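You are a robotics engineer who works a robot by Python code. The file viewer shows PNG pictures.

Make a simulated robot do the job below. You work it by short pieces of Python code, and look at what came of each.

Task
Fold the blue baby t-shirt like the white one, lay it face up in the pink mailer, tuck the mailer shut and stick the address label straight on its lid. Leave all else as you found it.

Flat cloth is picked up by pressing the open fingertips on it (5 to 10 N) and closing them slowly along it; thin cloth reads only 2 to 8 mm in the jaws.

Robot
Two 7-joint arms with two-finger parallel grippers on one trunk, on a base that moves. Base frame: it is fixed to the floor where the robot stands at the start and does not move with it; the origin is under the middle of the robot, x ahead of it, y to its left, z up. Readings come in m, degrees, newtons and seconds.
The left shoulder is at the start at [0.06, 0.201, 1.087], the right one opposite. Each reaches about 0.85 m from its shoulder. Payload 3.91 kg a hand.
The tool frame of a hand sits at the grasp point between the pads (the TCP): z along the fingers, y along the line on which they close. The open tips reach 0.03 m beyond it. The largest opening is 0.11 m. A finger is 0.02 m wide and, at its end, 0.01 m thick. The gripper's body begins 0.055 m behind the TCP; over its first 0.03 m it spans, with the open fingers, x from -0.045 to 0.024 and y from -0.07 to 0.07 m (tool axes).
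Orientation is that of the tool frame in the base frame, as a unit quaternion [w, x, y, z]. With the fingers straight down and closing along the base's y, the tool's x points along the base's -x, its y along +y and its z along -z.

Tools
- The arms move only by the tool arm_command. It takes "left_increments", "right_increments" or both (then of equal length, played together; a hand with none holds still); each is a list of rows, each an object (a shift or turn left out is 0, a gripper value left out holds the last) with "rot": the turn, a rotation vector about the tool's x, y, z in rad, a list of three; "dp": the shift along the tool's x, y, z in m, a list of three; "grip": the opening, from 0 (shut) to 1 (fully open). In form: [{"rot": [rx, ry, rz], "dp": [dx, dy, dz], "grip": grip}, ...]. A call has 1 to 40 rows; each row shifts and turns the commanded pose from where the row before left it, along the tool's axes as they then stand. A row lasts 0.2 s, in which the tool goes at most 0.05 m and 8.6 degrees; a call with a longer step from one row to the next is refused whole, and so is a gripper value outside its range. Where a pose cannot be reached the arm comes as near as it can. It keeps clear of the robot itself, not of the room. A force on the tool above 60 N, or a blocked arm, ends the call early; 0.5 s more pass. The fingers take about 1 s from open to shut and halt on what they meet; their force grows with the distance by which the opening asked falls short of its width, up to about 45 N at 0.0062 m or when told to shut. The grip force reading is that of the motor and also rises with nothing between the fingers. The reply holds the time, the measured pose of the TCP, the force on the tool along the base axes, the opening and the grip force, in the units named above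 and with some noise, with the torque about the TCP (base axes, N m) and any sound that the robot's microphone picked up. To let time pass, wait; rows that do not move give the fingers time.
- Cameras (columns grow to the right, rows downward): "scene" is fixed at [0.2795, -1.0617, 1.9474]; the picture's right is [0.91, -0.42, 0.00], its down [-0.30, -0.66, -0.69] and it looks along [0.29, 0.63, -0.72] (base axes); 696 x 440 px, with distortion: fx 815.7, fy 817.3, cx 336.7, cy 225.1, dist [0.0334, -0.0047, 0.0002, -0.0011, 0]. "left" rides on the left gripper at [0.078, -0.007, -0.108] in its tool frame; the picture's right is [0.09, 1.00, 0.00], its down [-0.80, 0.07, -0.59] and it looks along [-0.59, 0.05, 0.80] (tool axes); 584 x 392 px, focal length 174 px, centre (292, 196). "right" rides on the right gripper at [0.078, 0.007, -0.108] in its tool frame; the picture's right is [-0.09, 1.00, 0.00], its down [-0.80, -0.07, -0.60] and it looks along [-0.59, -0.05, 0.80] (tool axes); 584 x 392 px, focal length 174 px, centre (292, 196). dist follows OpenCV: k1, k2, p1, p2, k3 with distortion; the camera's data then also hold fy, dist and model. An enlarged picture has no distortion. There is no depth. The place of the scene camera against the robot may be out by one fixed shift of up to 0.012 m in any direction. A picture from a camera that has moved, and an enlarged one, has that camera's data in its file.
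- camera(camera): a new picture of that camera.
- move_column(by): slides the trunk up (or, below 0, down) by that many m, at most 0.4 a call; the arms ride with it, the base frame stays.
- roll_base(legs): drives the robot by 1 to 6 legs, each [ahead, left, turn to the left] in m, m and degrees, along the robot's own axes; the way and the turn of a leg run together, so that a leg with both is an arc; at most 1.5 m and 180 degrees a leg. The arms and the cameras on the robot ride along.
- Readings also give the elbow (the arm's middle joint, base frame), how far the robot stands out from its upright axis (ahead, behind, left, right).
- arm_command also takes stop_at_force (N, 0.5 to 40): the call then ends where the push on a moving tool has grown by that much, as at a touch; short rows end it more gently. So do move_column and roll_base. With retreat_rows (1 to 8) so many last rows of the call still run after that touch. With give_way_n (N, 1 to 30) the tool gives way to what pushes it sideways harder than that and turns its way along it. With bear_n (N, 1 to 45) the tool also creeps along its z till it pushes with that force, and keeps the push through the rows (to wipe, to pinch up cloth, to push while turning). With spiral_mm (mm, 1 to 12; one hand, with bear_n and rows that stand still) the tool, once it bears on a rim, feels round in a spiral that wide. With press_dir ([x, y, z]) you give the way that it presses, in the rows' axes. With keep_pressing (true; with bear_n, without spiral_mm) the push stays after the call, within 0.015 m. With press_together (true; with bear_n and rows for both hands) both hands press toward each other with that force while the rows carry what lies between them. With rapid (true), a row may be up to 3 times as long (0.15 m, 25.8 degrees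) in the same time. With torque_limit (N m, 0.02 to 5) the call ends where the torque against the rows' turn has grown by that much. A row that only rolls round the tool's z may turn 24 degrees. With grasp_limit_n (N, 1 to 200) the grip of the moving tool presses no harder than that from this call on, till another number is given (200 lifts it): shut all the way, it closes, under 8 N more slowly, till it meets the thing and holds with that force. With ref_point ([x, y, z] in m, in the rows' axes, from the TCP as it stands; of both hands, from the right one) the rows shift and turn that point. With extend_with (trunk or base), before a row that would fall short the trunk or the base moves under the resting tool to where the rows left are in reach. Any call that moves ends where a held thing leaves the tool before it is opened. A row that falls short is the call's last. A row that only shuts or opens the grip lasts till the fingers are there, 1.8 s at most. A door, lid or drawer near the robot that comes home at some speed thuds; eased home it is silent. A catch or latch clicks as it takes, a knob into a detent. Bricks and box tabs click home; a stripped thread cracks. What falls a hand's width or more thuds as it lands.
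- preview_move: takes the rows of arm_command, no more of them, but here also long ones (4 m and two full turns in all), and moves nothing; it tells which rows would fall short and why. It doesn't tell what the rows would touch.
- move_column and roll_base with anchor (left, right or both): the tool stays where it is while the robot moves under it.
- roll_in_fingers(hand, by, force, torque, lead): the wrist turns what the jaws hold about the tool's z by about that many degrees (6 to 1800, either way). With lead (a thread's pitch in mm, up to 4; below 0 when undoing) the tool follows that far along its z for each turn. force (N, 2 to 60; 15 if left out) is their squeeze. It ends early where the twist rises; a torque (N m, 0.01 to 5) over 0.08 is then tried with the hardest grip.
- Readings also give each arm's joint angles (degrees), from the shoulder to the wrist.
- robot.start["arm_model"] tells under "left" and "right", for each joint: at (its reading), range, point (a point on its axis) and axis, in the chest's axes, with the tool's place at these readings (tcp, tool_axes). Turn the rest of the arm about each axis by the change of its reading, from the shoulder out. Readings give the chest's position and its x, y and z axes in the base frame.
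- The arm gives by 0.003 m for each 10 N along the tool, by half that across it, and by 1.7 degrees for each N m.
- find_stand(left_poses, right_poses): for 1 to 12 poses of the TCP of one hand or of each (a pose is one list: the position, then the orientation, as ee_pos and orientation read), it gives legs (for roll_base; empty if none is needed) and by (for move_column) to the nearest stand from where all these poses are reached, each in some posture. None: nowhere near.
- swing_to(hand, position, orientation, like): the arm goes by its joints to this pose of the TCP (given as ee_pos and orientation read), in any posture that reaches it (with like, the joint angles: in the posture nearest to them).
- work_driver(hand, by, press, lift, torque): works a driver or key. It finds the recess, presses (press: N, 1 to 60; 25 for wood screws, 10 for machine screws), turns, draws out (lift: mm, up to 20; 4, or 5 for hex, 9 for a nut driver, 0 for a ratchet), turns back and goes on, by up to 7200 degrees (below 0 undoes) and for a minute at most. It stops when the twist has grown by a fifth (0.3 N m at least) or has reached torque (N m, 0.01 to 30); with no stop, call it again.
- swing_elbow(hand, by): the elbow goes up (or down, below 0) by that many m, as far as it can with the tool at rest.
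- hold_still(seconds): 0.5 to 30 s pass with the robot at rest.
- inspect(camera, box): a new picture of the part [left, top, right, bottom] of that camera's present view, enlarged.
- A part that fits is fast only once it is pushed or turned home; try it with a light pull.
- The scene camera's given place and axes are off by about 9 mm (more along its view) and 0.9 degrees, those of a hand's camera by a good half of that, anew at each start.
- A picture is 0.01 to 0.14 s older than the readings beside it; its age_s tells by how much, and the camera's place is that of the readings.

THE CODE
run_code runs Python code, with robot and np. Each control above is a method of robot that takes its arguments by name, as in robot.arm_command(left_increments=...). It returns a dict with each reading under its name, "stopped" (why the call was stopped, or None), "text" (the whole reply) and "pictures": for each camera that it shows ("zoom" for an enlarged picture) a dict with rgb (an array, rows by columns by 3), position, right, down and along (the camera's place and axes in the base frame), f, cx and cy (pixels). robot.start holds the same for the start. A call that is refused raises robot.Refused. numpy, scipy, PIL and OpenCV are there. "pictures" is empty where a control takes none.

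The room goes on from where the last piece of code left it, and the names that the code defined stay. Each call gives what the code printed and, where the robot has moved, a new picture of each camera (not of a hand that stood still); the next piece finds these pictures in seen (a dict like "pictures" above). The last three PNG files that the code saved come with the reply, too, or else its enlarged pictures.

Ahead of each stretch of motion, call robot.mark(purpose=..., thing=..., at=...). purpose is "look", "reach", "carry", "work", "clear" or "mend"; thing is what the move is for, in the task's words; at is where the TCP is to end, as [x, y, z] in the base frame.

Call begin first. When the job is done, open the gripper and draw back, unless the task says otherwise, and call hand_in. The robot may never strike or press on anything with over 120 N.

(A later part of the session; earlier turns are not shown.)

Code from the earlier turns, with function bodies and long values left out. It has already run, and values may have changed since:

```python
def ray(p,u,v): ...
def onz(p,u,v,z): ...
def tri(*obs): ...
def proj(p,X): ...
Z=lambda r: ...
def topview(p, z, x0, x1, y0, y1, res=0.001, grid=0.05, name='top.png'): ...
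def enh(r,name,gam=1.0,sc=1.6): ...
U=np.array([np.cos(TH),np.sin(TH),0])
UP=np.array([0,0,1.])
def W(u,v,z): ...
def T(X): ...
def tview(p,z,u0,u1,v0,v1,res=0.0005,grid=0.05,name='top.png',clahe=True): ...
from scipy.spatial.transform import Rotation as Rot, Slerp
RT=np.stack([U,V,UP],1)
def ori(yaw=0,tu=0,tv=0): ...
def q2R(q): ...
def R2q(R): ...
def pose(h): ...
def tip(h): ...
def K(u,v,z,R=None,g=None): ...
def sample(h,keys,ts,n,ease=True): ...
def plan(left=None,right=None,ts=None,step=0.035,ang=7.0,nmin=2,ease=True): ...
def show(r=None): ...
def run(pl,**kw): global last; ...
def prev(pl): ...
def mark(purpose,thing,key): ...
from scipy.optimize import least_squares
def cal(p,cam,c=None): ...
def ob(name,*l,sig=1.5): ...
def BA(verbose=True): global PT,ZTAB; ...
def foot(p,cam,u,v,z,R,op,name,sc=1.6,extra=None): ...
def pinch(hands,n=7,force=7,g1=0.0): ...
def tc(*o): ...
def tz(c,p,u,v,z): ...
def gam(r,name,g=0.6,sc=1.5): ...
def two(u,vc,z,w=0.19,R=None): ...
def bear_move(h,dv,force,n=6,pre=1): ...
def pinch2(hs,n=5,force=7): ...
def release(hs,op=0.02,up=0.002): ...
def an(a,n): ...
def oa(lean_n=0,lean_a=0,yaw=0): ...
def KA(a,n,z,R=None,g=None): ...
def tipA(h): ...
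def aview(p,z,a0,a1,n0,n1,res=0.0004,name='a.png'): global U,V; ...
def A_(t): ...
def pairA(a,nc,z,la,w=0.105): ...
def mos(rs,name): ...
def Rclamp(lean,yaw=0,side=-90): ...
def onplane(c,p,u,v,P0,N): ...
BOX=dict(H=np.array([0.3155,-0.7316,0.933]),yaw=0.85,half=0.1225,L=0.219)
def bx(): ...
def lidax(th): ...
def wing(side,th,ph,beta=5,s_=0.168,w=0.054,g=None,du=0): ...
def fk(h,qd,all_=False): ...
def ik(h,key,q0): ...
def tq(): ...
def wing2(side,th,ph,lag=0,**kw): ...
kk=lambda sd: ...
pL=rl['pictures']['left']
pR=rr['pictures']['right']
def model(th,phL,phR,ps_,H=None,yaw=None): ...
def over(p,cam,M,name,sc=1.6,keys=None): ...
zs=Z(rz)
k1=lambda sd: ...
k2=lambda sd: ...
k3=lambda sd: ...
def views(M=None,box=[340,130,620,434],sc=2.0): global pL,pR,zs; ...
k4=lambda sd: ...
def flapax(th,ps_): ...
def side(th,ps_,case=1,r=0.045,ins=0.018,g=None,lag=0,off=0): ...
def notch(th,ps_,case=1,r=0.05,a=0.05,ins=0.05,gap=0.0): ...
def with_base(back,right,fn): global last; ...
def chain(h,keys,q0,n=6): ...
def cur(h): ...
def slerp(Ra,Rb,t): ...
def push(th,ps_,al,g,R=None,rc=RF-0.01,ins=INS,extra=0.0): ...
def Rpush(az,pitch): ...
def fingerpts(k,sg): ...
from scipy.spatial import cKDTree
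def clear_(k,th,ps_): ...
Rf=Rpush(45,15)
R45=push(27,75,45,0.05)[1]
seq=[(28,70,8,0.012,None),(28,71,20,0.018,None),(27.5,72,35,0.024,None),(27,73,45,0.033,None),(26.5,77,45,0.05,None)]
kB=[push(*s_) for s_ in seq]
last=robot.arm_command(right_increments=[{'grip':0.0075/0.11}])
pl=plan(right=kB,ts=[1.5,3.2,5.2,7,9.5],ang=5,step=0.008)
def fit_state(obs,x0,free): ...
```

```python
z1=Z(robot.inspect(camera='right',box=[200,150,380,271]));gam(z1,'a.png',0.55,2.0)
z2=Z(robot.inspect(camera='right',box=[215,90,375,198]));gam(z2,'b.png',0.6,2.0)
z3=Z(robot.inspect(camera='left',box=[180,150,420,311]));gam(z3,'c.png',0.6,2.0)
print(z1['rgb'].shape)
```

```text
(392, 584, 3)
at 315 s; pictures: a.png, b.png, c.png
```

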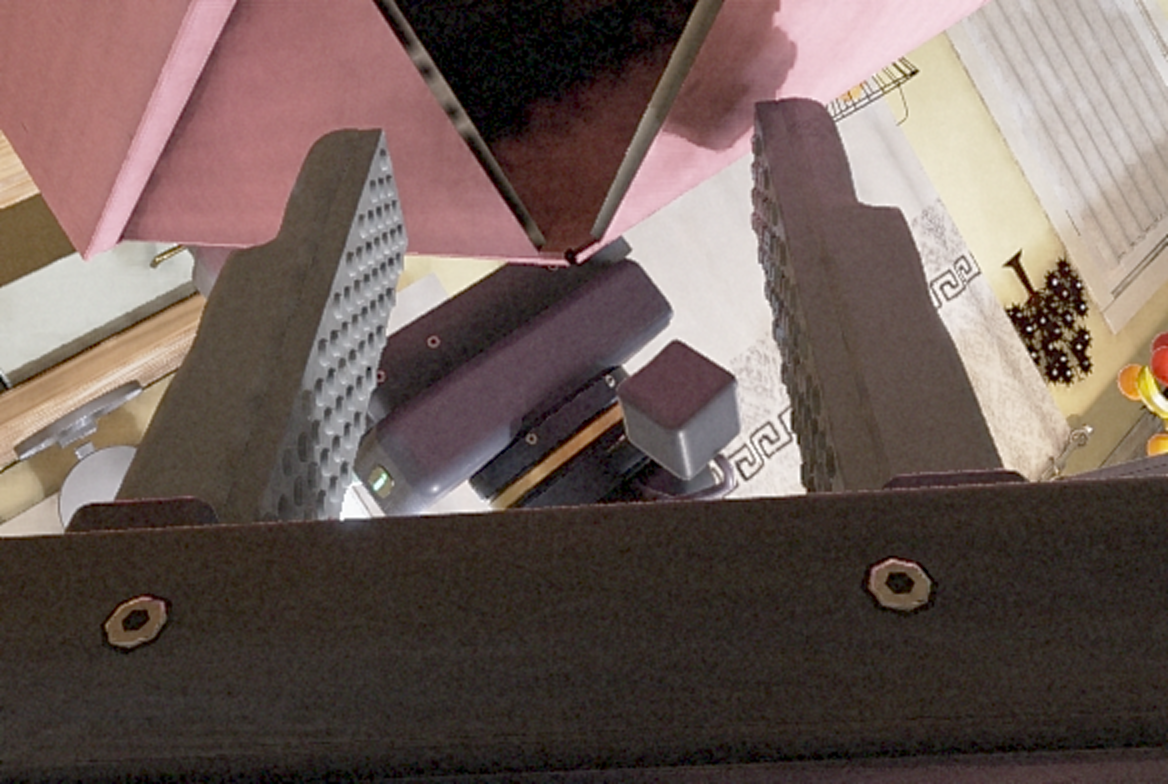

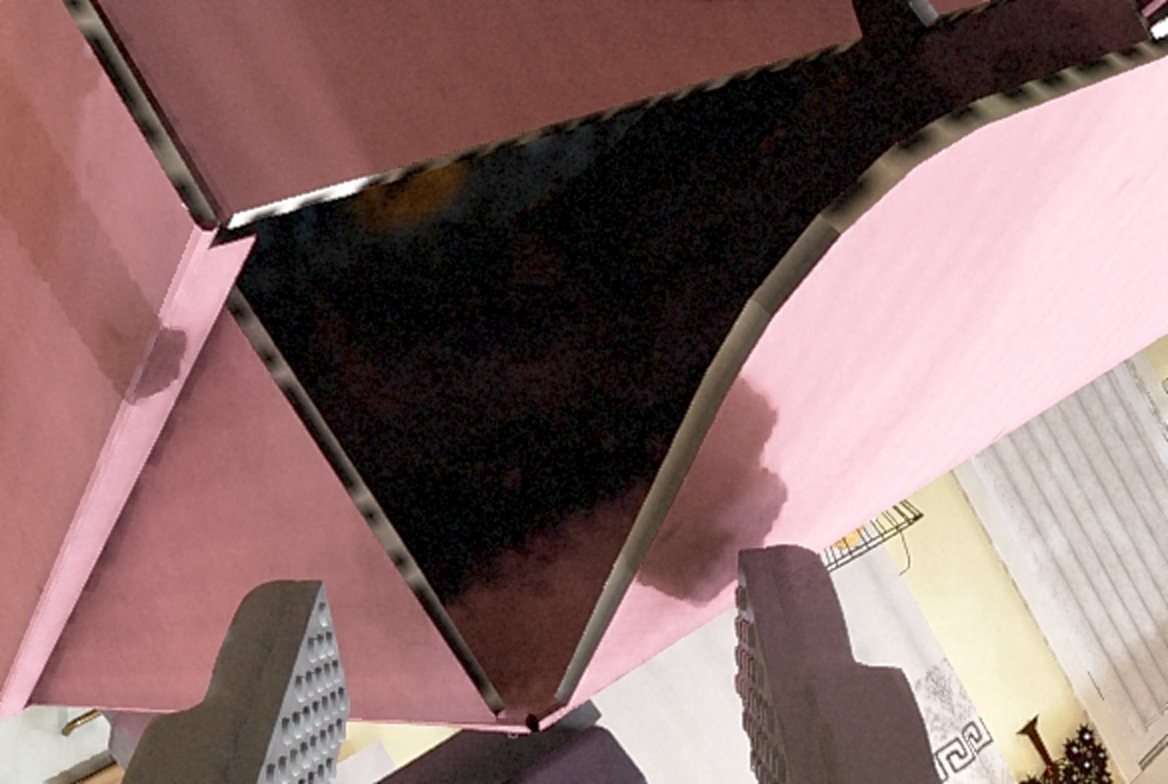

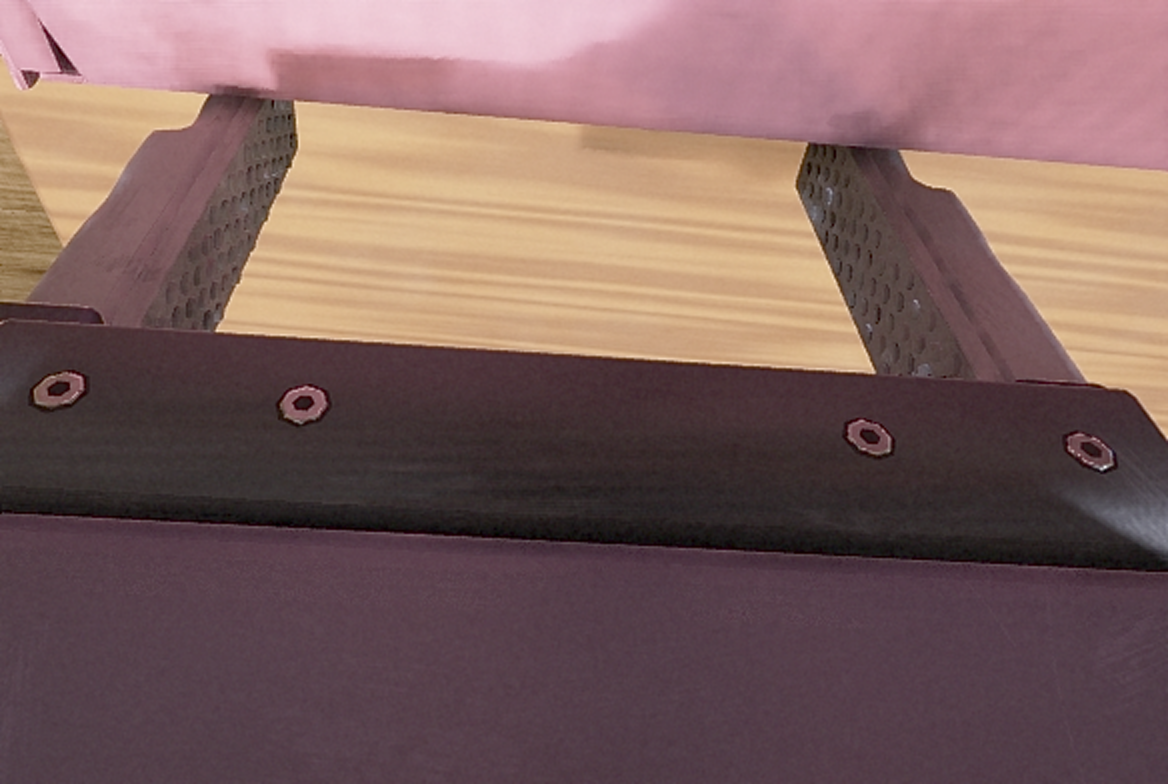

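```python
f2=lambda a,b:((a+.5)/2-.5,(b+.5)/2-.5)
p,R=pose('right');pt=T(p+0.03*R[:,2]);Rt=RT.T@R
print('finger profile (y,z from tip) opening',last['right_opening'])
for nm,a,b in [('R pad tip',755,102),('R tip outer',822,105),('R step in',858,204),('R step out',902,208),('R mid',938,315),('R base',997,470),('L pad tip',383,129),('L tip outer',318,140),('L step in',277,238),('L step out',232,252),('L base',117,497)]:
    X=onplane('right',z1,*f2(a,b),pt+0.01*Rt[:,0],Rt[:,0]);print(nm,(Rt.T@(X-pt)*1000).round(1))
BOX['H']=np.array([0.306,-0.7315,0.934])
bu,bv,bz=bx();H=BOX['H']
def onv(pic,a,b,vv):
    X=onplane('right',pic,*f2(a,b),H+bv*vv,bv);d=X-H;return np.array([-d@bu,d[2]])
for vv in (-0.1245,-0.1225):
    print('wing plane',vv,[ (onv(z2,a,b,vv)*1000).round(1) for a,b in [(228,305),(360,512),(497,714),(530,728),(345,722),(30,706)]])
for vv in (-0.12,-0.118):
    print('flap edge outer',vv,[ (onv(z2,a,b,vv)*1000).round(1) for a,b in [(567,702),(650,555),(722,405)]],'inner',[ (onv(z2,a,b,vv)*1000).round(1) for a,b in [(555,696),(708,365)]])
print('front wall corner',[(onv(z2,a,b,-0.1335)*1000).round(1) for a,b in [(216,224),(198,224),(80,0),(65,0)]])
print('wall top z=.934',[ (np.array([-(X-H)@bu,(X-H)@bv])*1000).round(1) for X in [tz('right',z2,*f2(a,b),0.934) for a,b in [(230,216),(232,228),(360,178),(362,192),(256,235),(210,246),(198,228),(840,42),(842,52)]]])
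```

```text
finger profile (y,z from tip) opening 0.0504
R pad tip [10.  26.   0.8]
R tip outer [10.  34.8 -1.5]
R step in [ 10.   35.1 -27. ]
R step out [ 10.   39.9 -28.5]
R mid [ 10.   39.3 -48.9]
R base [ 10.   39.1 -70.9]
L pad tip [ 10.  -26.1   0.7]
L tip outer [ 10.  -35.   -1.2]
L step in [ 10.  -35.  -25.9]
L step out [ 10.  -40.  -28.3]
L base [ 10.  -40.  -68.3]
wing plane -0.1245 [array([200.7,  -0.1]), array([202.6,  31. ]), array([206.1,  62.2]), array([211.2,  65.7]), array([165.9,  51.7]), array([9.3, 1.7])]
wing plane -0.1225 [array([197.3,  -1.5]), array([199.1,  30.3]), array([202.8,  62.2]), array([208. ,  65.8]), array([161.6,  51.5]), array([1.3, 0.3])]
flap edge outer -0.12 [array([214.6,  65.3]), array([242.1,  55.7]), array([261.3,  47.8])] inner [array([213. ,  63.9]), array([262.2,  44.1])]
flap edge outer -0.118 [array([211.7,  65.4]), array([239.8,  55.5]), array([259.4,  47.5])] inner [array([210.,  64.]), array([260.4,  43.7])]
front wall corner [array([223. ,   0.5]), array([219.7,  -1.6]), array([222.5, -26.9]), array([219.8, -29. ])]
wall top z=.934 [array([ 222.9, -131.3]), array([ 220.1, -130.2]), array([ 223.4, -113.5]), array([ 220. , -111.6]), array([ 216.9, -125.8]), array([ 217.4, -132.3]), array([ 222.2, -135.2]), array([224.8, -19.6]), array([221.5, -15.3])]
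at 315 s; pictures: none, as the robot has not moved
```

```python
BOX.update(L=0.2188,D=0.2235)
def push2(th,ps_,R,g,r,ins):
    C,ef,nf,bv=flapax(th,ps_);Rt=RT.T@R
    Pc=C+r*ef-nf*(0.0017+0.01*abs(Rt[:,0]@nf))+bv*(-0.12+ins)
    return K(*(Pc-Rt[:,1]*g/2),R,g/0.11)
def fingerpts(k,sg):
    p,R,g=k;g*=0.11;P=[]
    for zz in np.arange(0,0.08,0.002):
        t=0.010 if zz<0.026 else 0.015
        for xx in (-0.01,0,0.01):
            for yy in np.linspace(0,t,4): P.append(p-zz*R[:,2]+xx*R[:,0]+sg*(g/2+yy)*R[:,1])
    return np.array([T(x) for x in P])
RF=0.057;INS=0.019
Rc=cur('right')[1];Rg=side(18,35,2)[1]
C,ef,nf,bv=flapax(16.8,37);po=tip('right')+(RT.T@Rc[:,1])*0.0252;print('outer tip edge now r,n,ins',(po-C)@ef,(po-C)@nf,(po-C)@bv+0.12)
seq=[(17,37,0.15,0.048,0.04),(17.5,36,0.45,0.042,0.052),(18,35,0.75,0.03,0.057),(18,35,1,0.016,0.057)]
kB=[push2(a,b,slerp(Rc,Rg,t),g,r,0.02 if t<1 else INS) for a,b,t,g,r in seq]
for s_,k in zip(seq,kB): print(s_,T(k[0]),clear_(k,*s_[:2]))
fs=[(20,45),(22,58),(23.5,72),(24,86),(23.5,96),(23,101)]
kF=[side(a,b,2,r=RF,ins=INS,g=0.03) for a,b in fs+[(20,102),(18.5,102)]]
for s_,k in zip(fs+[(20,102),(18.5,102)],kF):
    C,ef,nf,bv=flapax(*s_);tp=C+0.077*ef-BOX['H'];print(s_,T(k[0]),clear_(k,*s_),'tip d,z',round(-tp@bx()[0],4),round(tp[2],4))
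prev(plan(right=kB+kF,ang=7,step=0.02))
```

```text
outer tip edge now r,n,ins 0.011853385702579392 -0.009049242283940507 0.022083437578644366
(17, 37, 0.15, 0.048, 0.04) [ 0.0736 -0.8529  0.9765] {'in_wing': 14.5, 'in_flap': 25.3, 'in_wall': 16.4, 'out_wall': 58.3, 'camz': 0.978}
(17.5, 36, 0.45, 0.042, 0.052) [ 0.0604 -0.8472  0.9719] {'in_wing': 24.1, 'in_flap': 26.2, 'in_wall': 17.1, 'out_wall': 64.3, 'camz': 0.969}
(18, 35, 0.75, 0.03, 0.057) [ 0.0516 -0.8415  0.9746] {'in_wing': 38.8, 'in_flap': 21.6, 'in_wall': 26.6, 'out_wall': 65.7, 'camz': 0.963}
(18, 35, 1, 0.016, 0.057) [ 0.0482 -0.8397  0.9789] {'in_wing': 43.7, 'in_flap': 14.3, 'in_wall': 33.0, 'out_wall': 62.9, 'camz': 0.956}
(20, 45) [ 0.0517 -0.8396  0.9847] {'in_wing': 41.5, 'in_flap': 1.6, 'in_wall': 43.4, 'out_wall': 61.7, 'camz': 0.952} tip d,z 0.2754 0.0423
(22, 58) [ 0.0599 -0.8394  0.9825] {'in_wing': 32.8, 'in_flap': 1.6, 'in_wall': 37.3, 'out_wall': 55.6, 'camz': 0.937} tip d,z 0.2652 0.0367
(23.5, 72) [ 0.0705 -0.8391  0.9786] {'in_wing': 21.9, 'in_flap': 1.6, 'in_wall': 27.4, 'out_wall': 44.2, 'camz': 0.92} tip d,z 0.2517 0.0296
(24, 86) [ 0.0823 -0.8388  0.9727] {'in_wing': 10.5, 'in_flap': 1.6, 'in_wall': 22.0, 'out_wall': 31.9, 'camz': 0.904} tip d,z 0.236 0.021
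(23.5, 96) [ 0.0911 -0.8385  0.9669] {'in_wing': 3.7, 'in_flap': 1.6, 'in_wall': 18.3, 'out_wall': 23.9, 'camz': 0.892} tip d,z 0.2238 0.0138
(23, 101) [ 0.0956 -0.8384  0.9637] {'in_wing': 1.7, 'in_flap': 1.6, 'in_wall': 16.5, 'out_wall': 20.3, 'camz': 0.887} tip d,z 0.2174 0.0102
(20, 102) [ 0.0954 -0.8384  0.9524] {'in_wing': 1.0, 'in_flap': 1.6, 'in_wall': 6.2, 'out_wall': 8.7, 'camz': 0.875} tip d,z 0.2163 -0.0014
(18.5, 102) [ 0.095  -0.8384  0.9468] {'in_wing': 1.0, 'in_flap': 1.6, 'in_wall': 1.2, 'out_wall': 3.1, 'camz': 0.869} tip d,z 0.2162 -0.0071
24 rows: every row is in reach
at 315 s; pictures: scene
```

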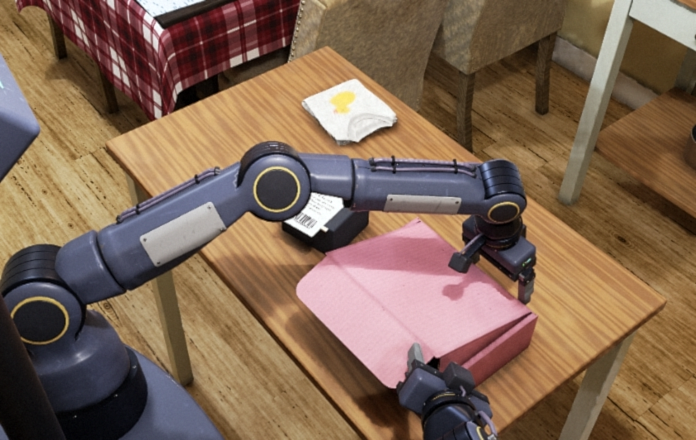

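```python
kG=kB+[side(18.5,35,2,r=RF,ins=INS,g=0.09)]
pl=plan(right=kG,ang=6,step=0.012)
pl['right_increments']+=[{'grip':0.018},{}]
mark('mend','pink mailer',kG[-1])
run(pl);tq()
views(model(18.5,89,89,35),sc=1.6)
```

```text
t 319.6 stopped None
  left tip [ 0.3209 -0.7746  0.9192] z [ 0.2059 -0.0011 -0.9786] y [-0.0273  0.9996 -0.0069] F [1.7181 0.3131 0.    ] open 0.0988 gf 0.1 q [-22.4, 78.5, 11.2, 30.3, -35.9, 71.7, 35.1]
  right tip [ 0.0473 -0.8395  0.987 ] z [-0.023   0.9997  0.0001] y [-0.285  -0.0067  0.9585] F [-0.7042  0.0637  0.5   ] open 0.0021 gf 19.5 q [50.6, 50.5, 30.3, 106.0, -139.9, -70.6, 111.3]
   ["right joints allow a turn about the tool's z of: [70.0, -300.0]"]
    left F [1.7181 0.3131 0.    ] M [-0.0669  0.1083  0.02  ]
    right F [-0.7042  0.0637  0.5   ] M [ 0.2113 -0.0191  0.01  ]
at 320 s; pictures: scene, right, a.png, b.png, c.png
```

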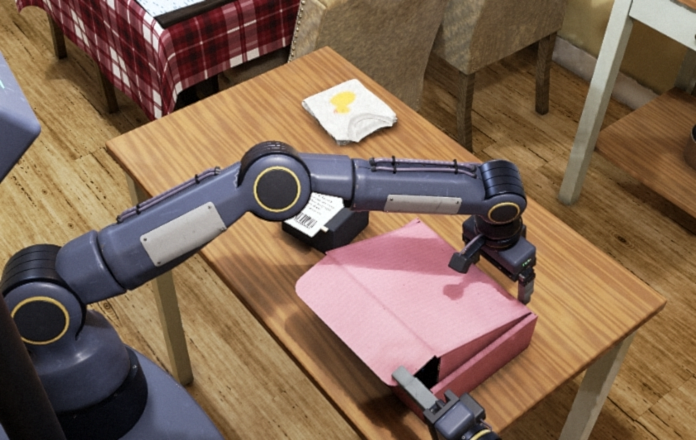

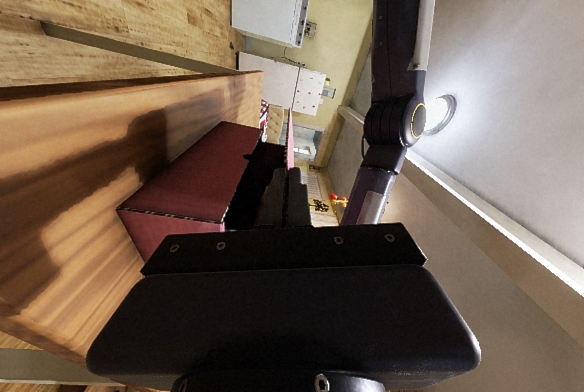

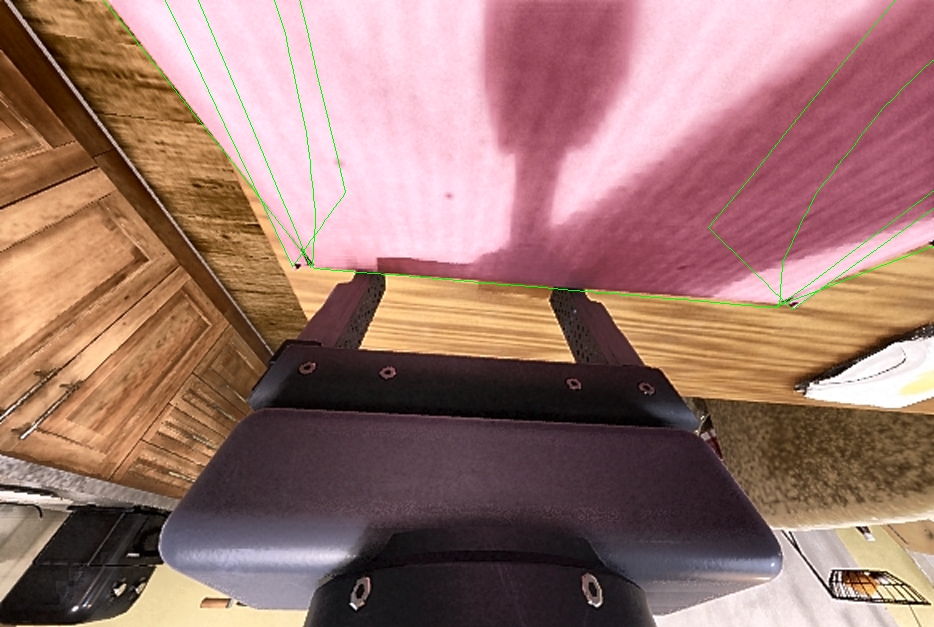

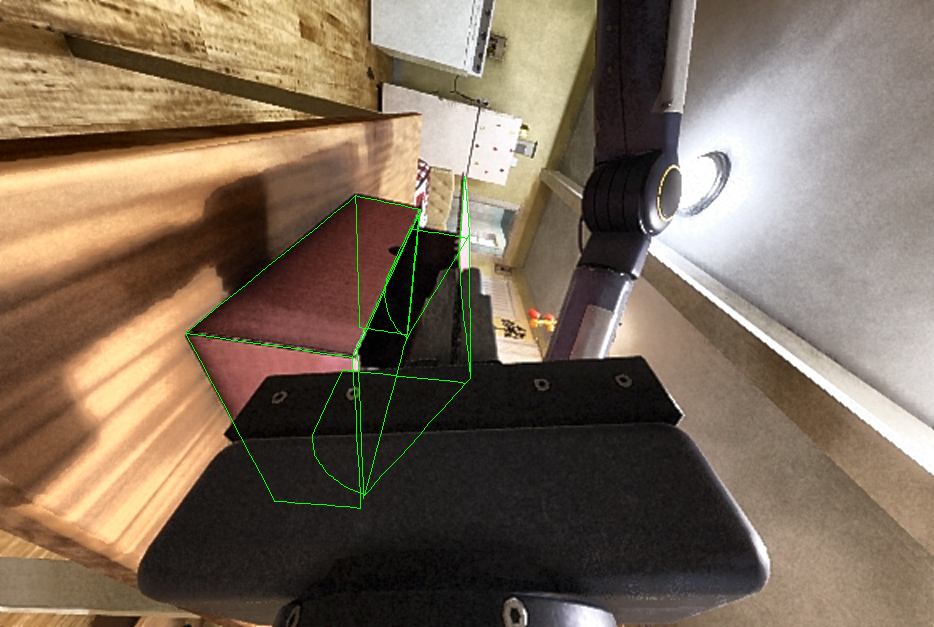

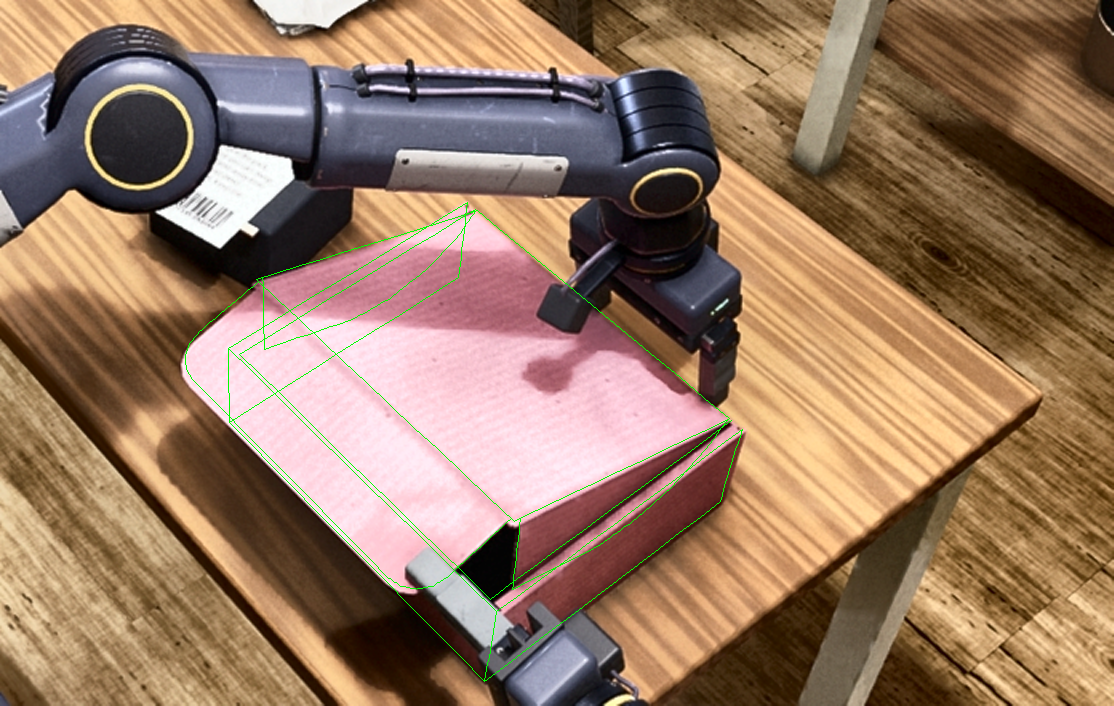

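```python
fs=[(20,45,0.5),(22,58,1),(23.5,72,1.5),(24,86,2),(23.5,96,2),(23,101,2)]
kF=[side(a,b,2,r=RF,ins=INS,lag=l) for a,b,l in fs]
pl=plan(right=kF,ang=6,step=0.015)
mark('work','pink mailer',kF[-1])
run(pl);tq()
views(model(23,89,89,101),sc=1.6)
z2=Z(robot.inspect(camera='right',box=[225,100,375,240]));over(z2,'right',model(23,89,89,101),'a.png',2.0,keys=['flap','rimi']);gam(z2,'d.png',0.55,2.0)
```

```text
t 322.8 stopped None
  left tip [ 0.3212 -0.7747  0.9191] z [ 0.2076 -0.0031 -0.9782] y [-0.0291  0.9995 -0.0093] F [ 2.8399 -0.1575 -0.2   ] open 0.0988 gf 0.0 q [-22.4, 78.5, 11.2, 30.3, -35.9, 71.7, 35.3]
  right tip [ 0.0953 -0.8385  0.963 ] z [-0.0303  0.9995  0.0041] y [-0.984  -0.0305  0.1753] F [-2.5816  0.8158  0.1   ] open 0.0021 gf 19.9 q [48.2, 59.1, 32.8, 94.3, -144.2, -71.0, 53.7]
   ["right joints allow a turn about the tool's z of: [130.0, -240.0]"]
    left F [ 2.8399 -0.1575 -0.2   ] M [-0.0618  0.0865  0.08  ]
    right F [-2.5816  0.8158  0.1   ] M [0.2291 0.1    0.18  ]
at 323 s; pictures: scene, right, c.png, a.png, d.png
```

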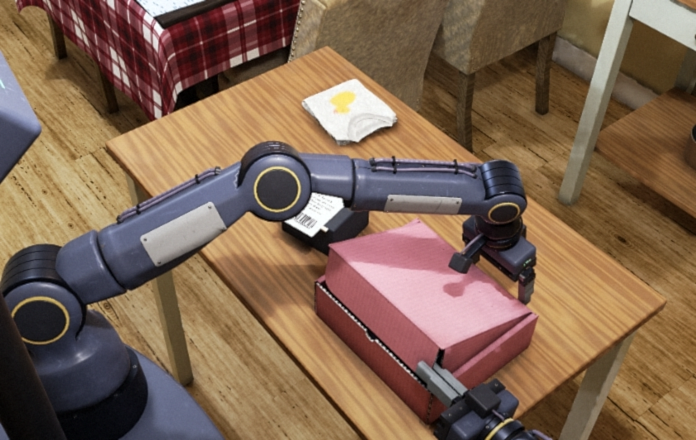

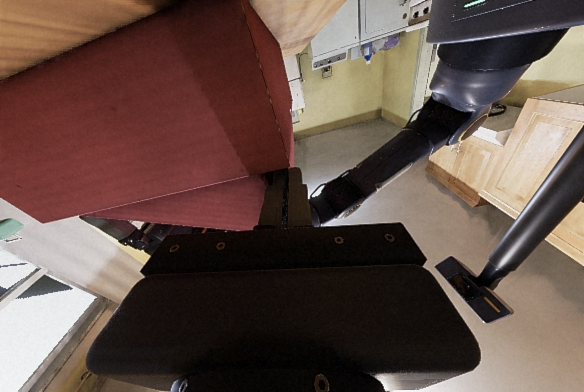

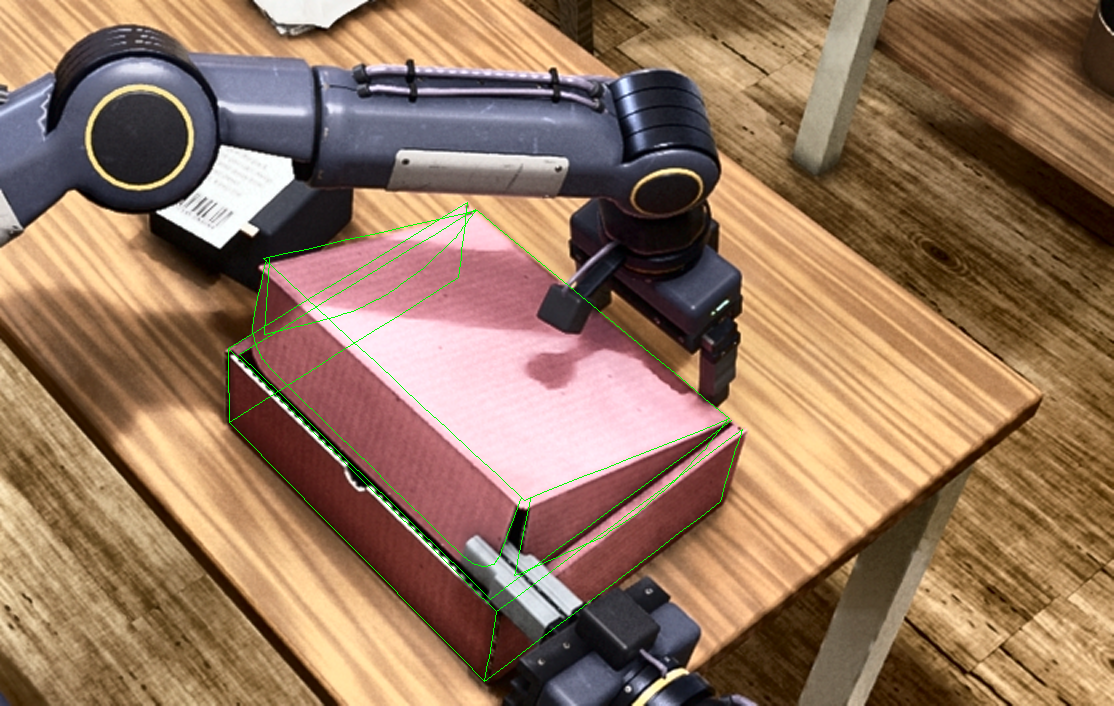

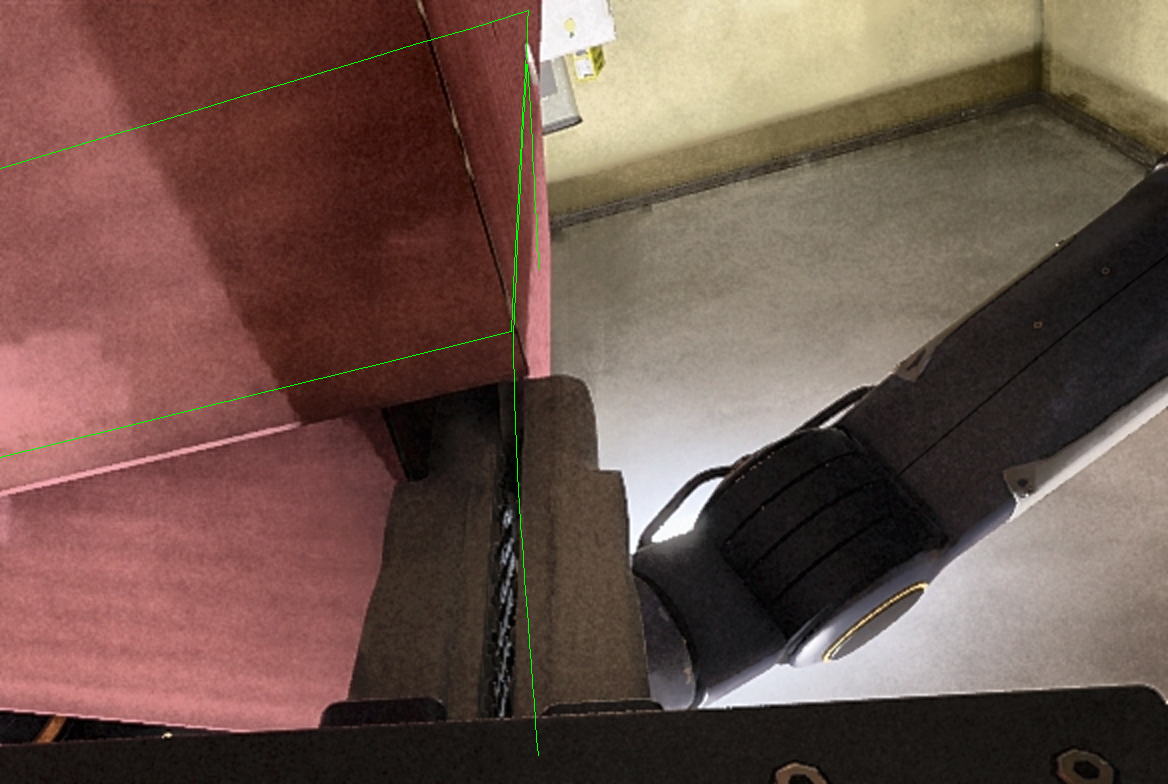

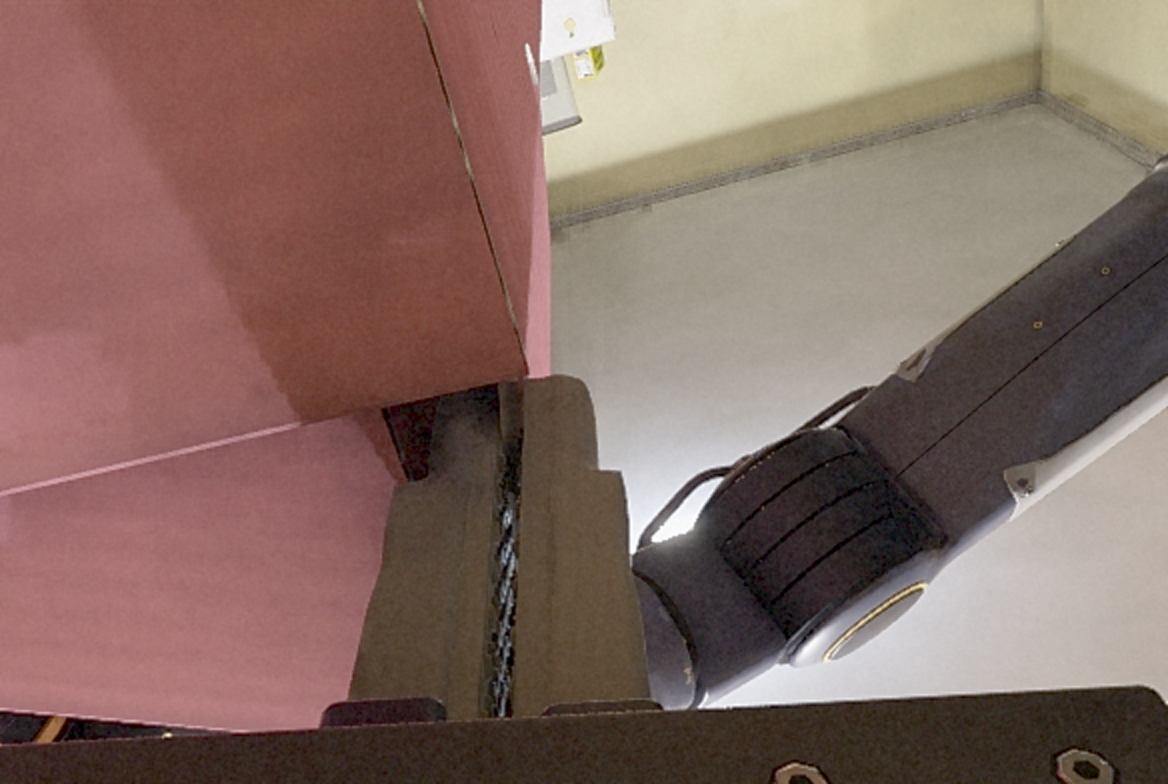

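```python
def yawed(k,dy,dr=0):
    return (k[0],Rot.from_rotvec(UP*np.radians(dy)+U*np.radians(dr)).as_matrix()@k[1],k[2])
k=yawed(side(22.7,104,2,r=RF,ins=INS,lag=3),-3,0.7)
pl=plan(right=[k],ang=3,step=0.003,nmin=3)
mark('work','pink mailer',k)
run(pl);tq()
M=model(22.7,89,89,104)
zs=Z(robot.inspect(camera='scene',box=[385,300,501,373]));zs2=Z(robot.inspect(camera='scene',box=[300,250,416,323]))
z2=Z(robot.inspect(camera='right',box=[240,90,360,230]))
over(zs,'scene',M,'a.png',1.6,keys=['flap','rimi']);over(zs2,'scene',M,'b.png',1.6,keys=['flap','rimi']);over(z2,'right',M,'c.png',2.0,keys=['flap','rimi','rim'])
```

```text
t 323.8 stopped None
  left tip [ 0.3217 -0.7748  0.9195] z [ 0.2076 -0.0033 -0.9782] y [-0.0271  0.9996 -0.0091] F [ 3.5264 -0.7309  0.4   ] open 0.0988 gf 0.1 q [-22.4, 78.5, 11.2, 30.3, -35.9, 71.7, 35.1]
  right tip [ 0.0981 -0.8379  0.9621] z [0.0124 0.9999 0.0012] y [-0.9937  0.0122  0.1114] F [-2.6559  0.9361 -0.1   ] open 0.0026 gf 22.1 q [49.5, 58.9, 33.8, 95.9, -143.2, -68.3, 49.3]
   ["right joints allow a turn about the tool's z of: [140.0, -230.0]"]
    left F [ 3.5264 -0.7309  0.4   ] M [-0.0641  0.0768 -0.02  ]
    right F [-2.6559  0.9361 -0.1   ] M [-0.1474  0.3328  0.58  ]
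at 324 s; pictures: scene, right, a.png, b.png, c.png
```

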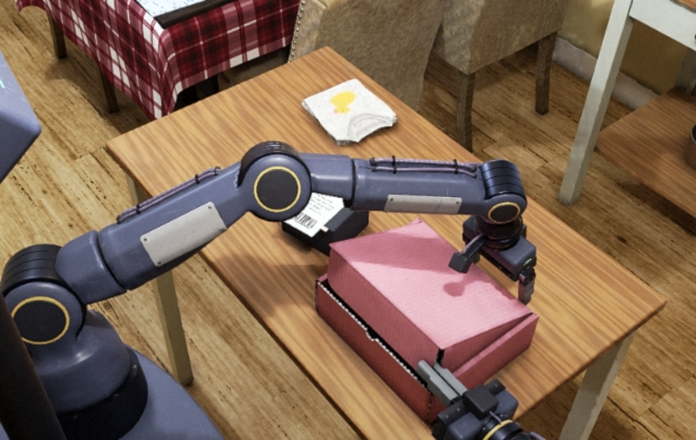

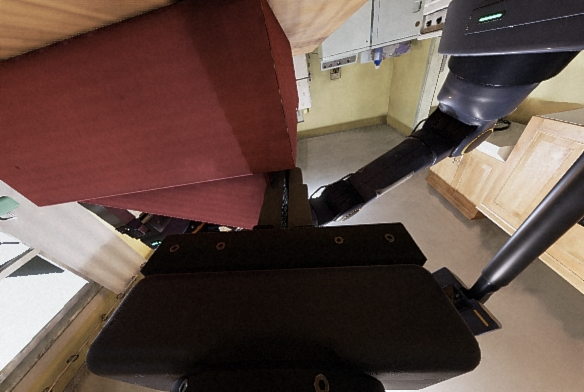

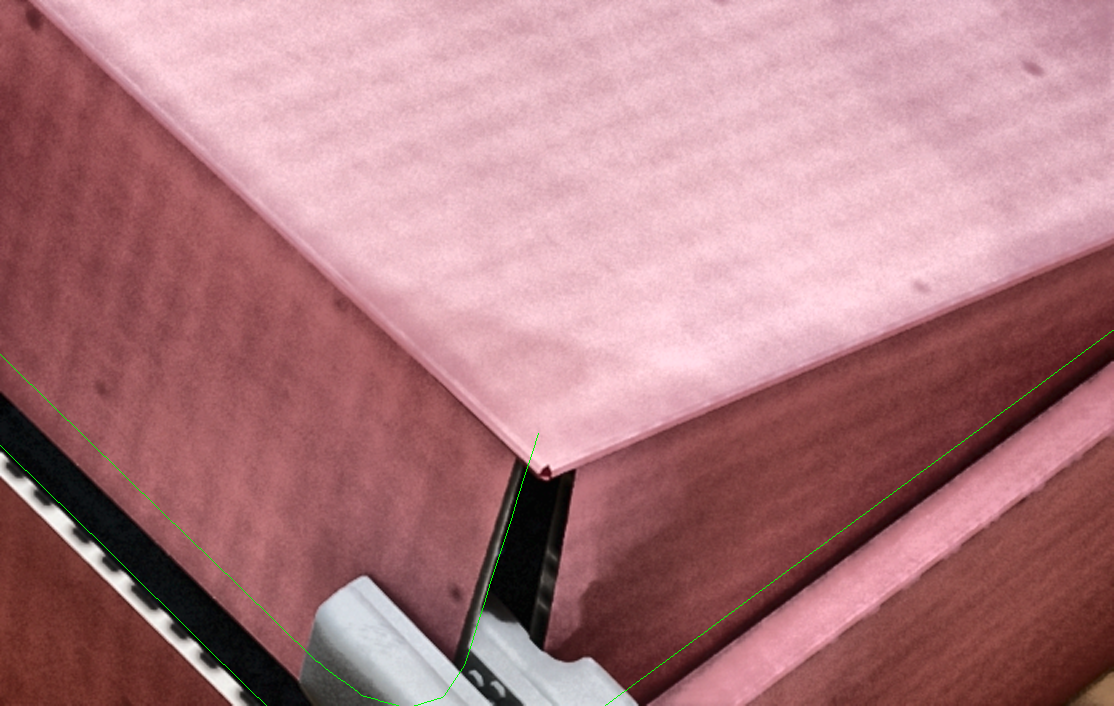

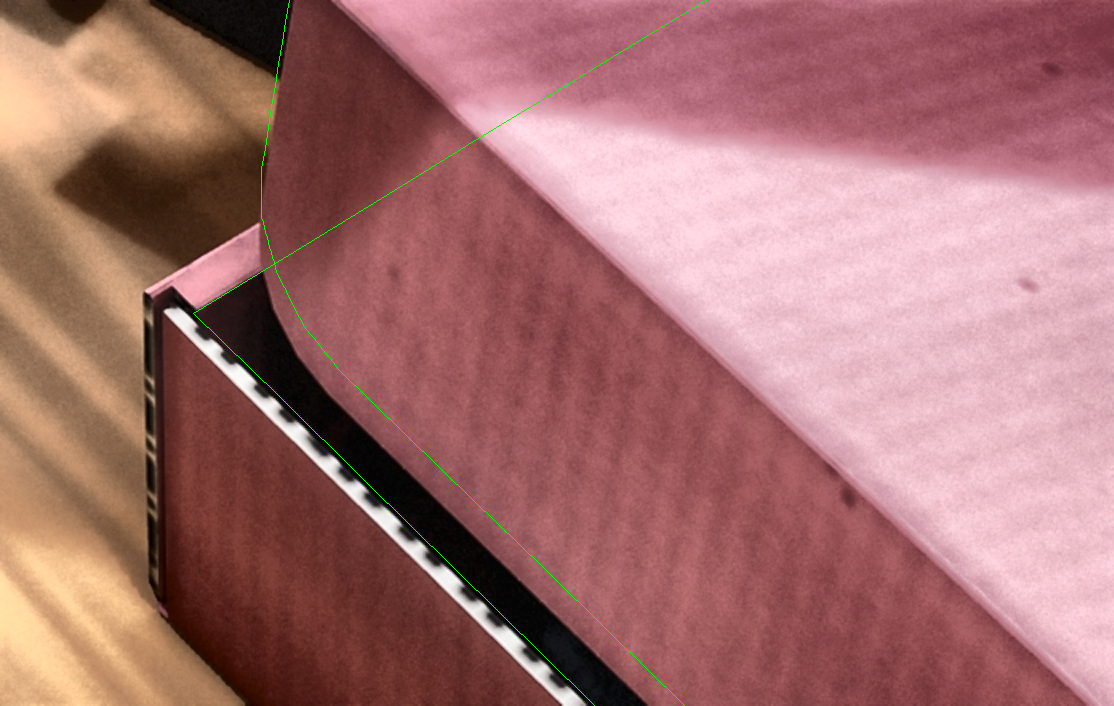

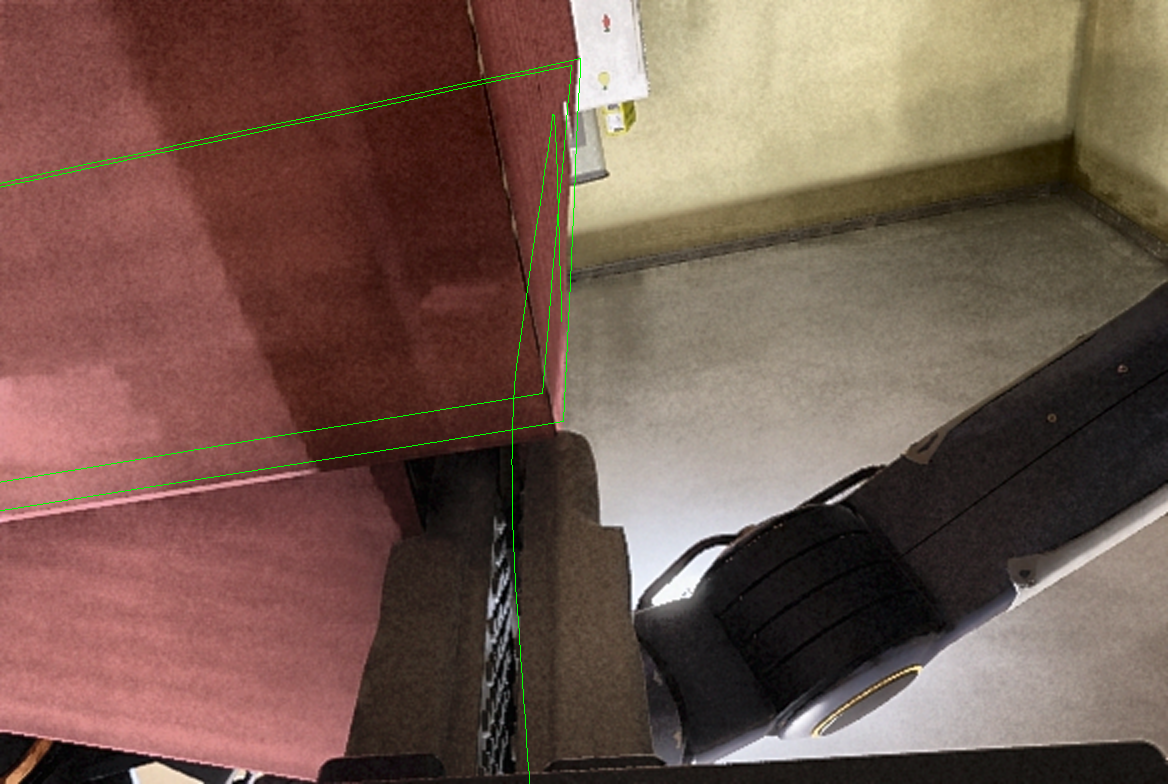

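```python
def about_hinge(k,dth):
    bu,bv,bz=bx();Q=Rot.from_rotvec(RT@bv*np.radians(dth)).as_matrix();Hw=W(*BOX['H'])
    return (Hw+Q@(k[0]-Hw),Q@k[1],k[2])
kc=cur('right');k=about_hinge(kc,-3.8);print(T(kc[0]),T(k[0]))
assert T(k[0])[2]<T(kc[0])[2]
pl=plan(right=[k],ang=3,step=0.004,nmin=4)
mark('work','pink mailer',k)
run(pl,stop_at_force=4);tq()
M=model(18.5,89,89,103)
zs=Z(robot.inspect(camera='scene',box=[370,320,486,393]));zs2=Z(robot.inspect(camera='scene',box=[300,255,416,328]))
z2=Z(robot.inspect(camera='right',box=[240,90,360,230]))
enh(zs,'a.png');enh(zs2,'b.png');gam(z2,'c.png',0.55,1.8)
```

```text
[ 0.0981 -0.8379  0.9621] [ 0.0967 -0.8379  0.9481]
t 325.1 stopped None
  left tip [ 0.3216 -0.7748  0.9195] z [ 0.2076 -0.0033 -0.9782] y [-0.0271  0.9996 -0.0091] F [ 4.059  -0.6513  0.3   ] open 0.0988 gf 0.6 q [-22.4, 78.5, 11.2, 30.3, -35.9, 71.7, 35.1]
  right tip [ 0.0969 -0.8379  0.9483] z [0.0157 0.9999 0.0025] y [-0.999   0.0156  0.042 ] F [-3.0735  1.3431  0.4   ] open 0.0027 gf 22.6 q [50.2, 61.1, 33.7, 95.2, -144.3, -67.8, 44.4]
   ["right joints allow a turn about the tool's z of: [140.0, -230.0]"]
    left F [ 4.059  -0.6513  0.3   ] M [-0.0446  0.0722  0.01  ]
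    right F [-3.0735  1.3431  0.4   ] M [-0.144   0.2601  0.52  ]
at 325 s; pictures: scene, right, a.png, b.png, c.png
```

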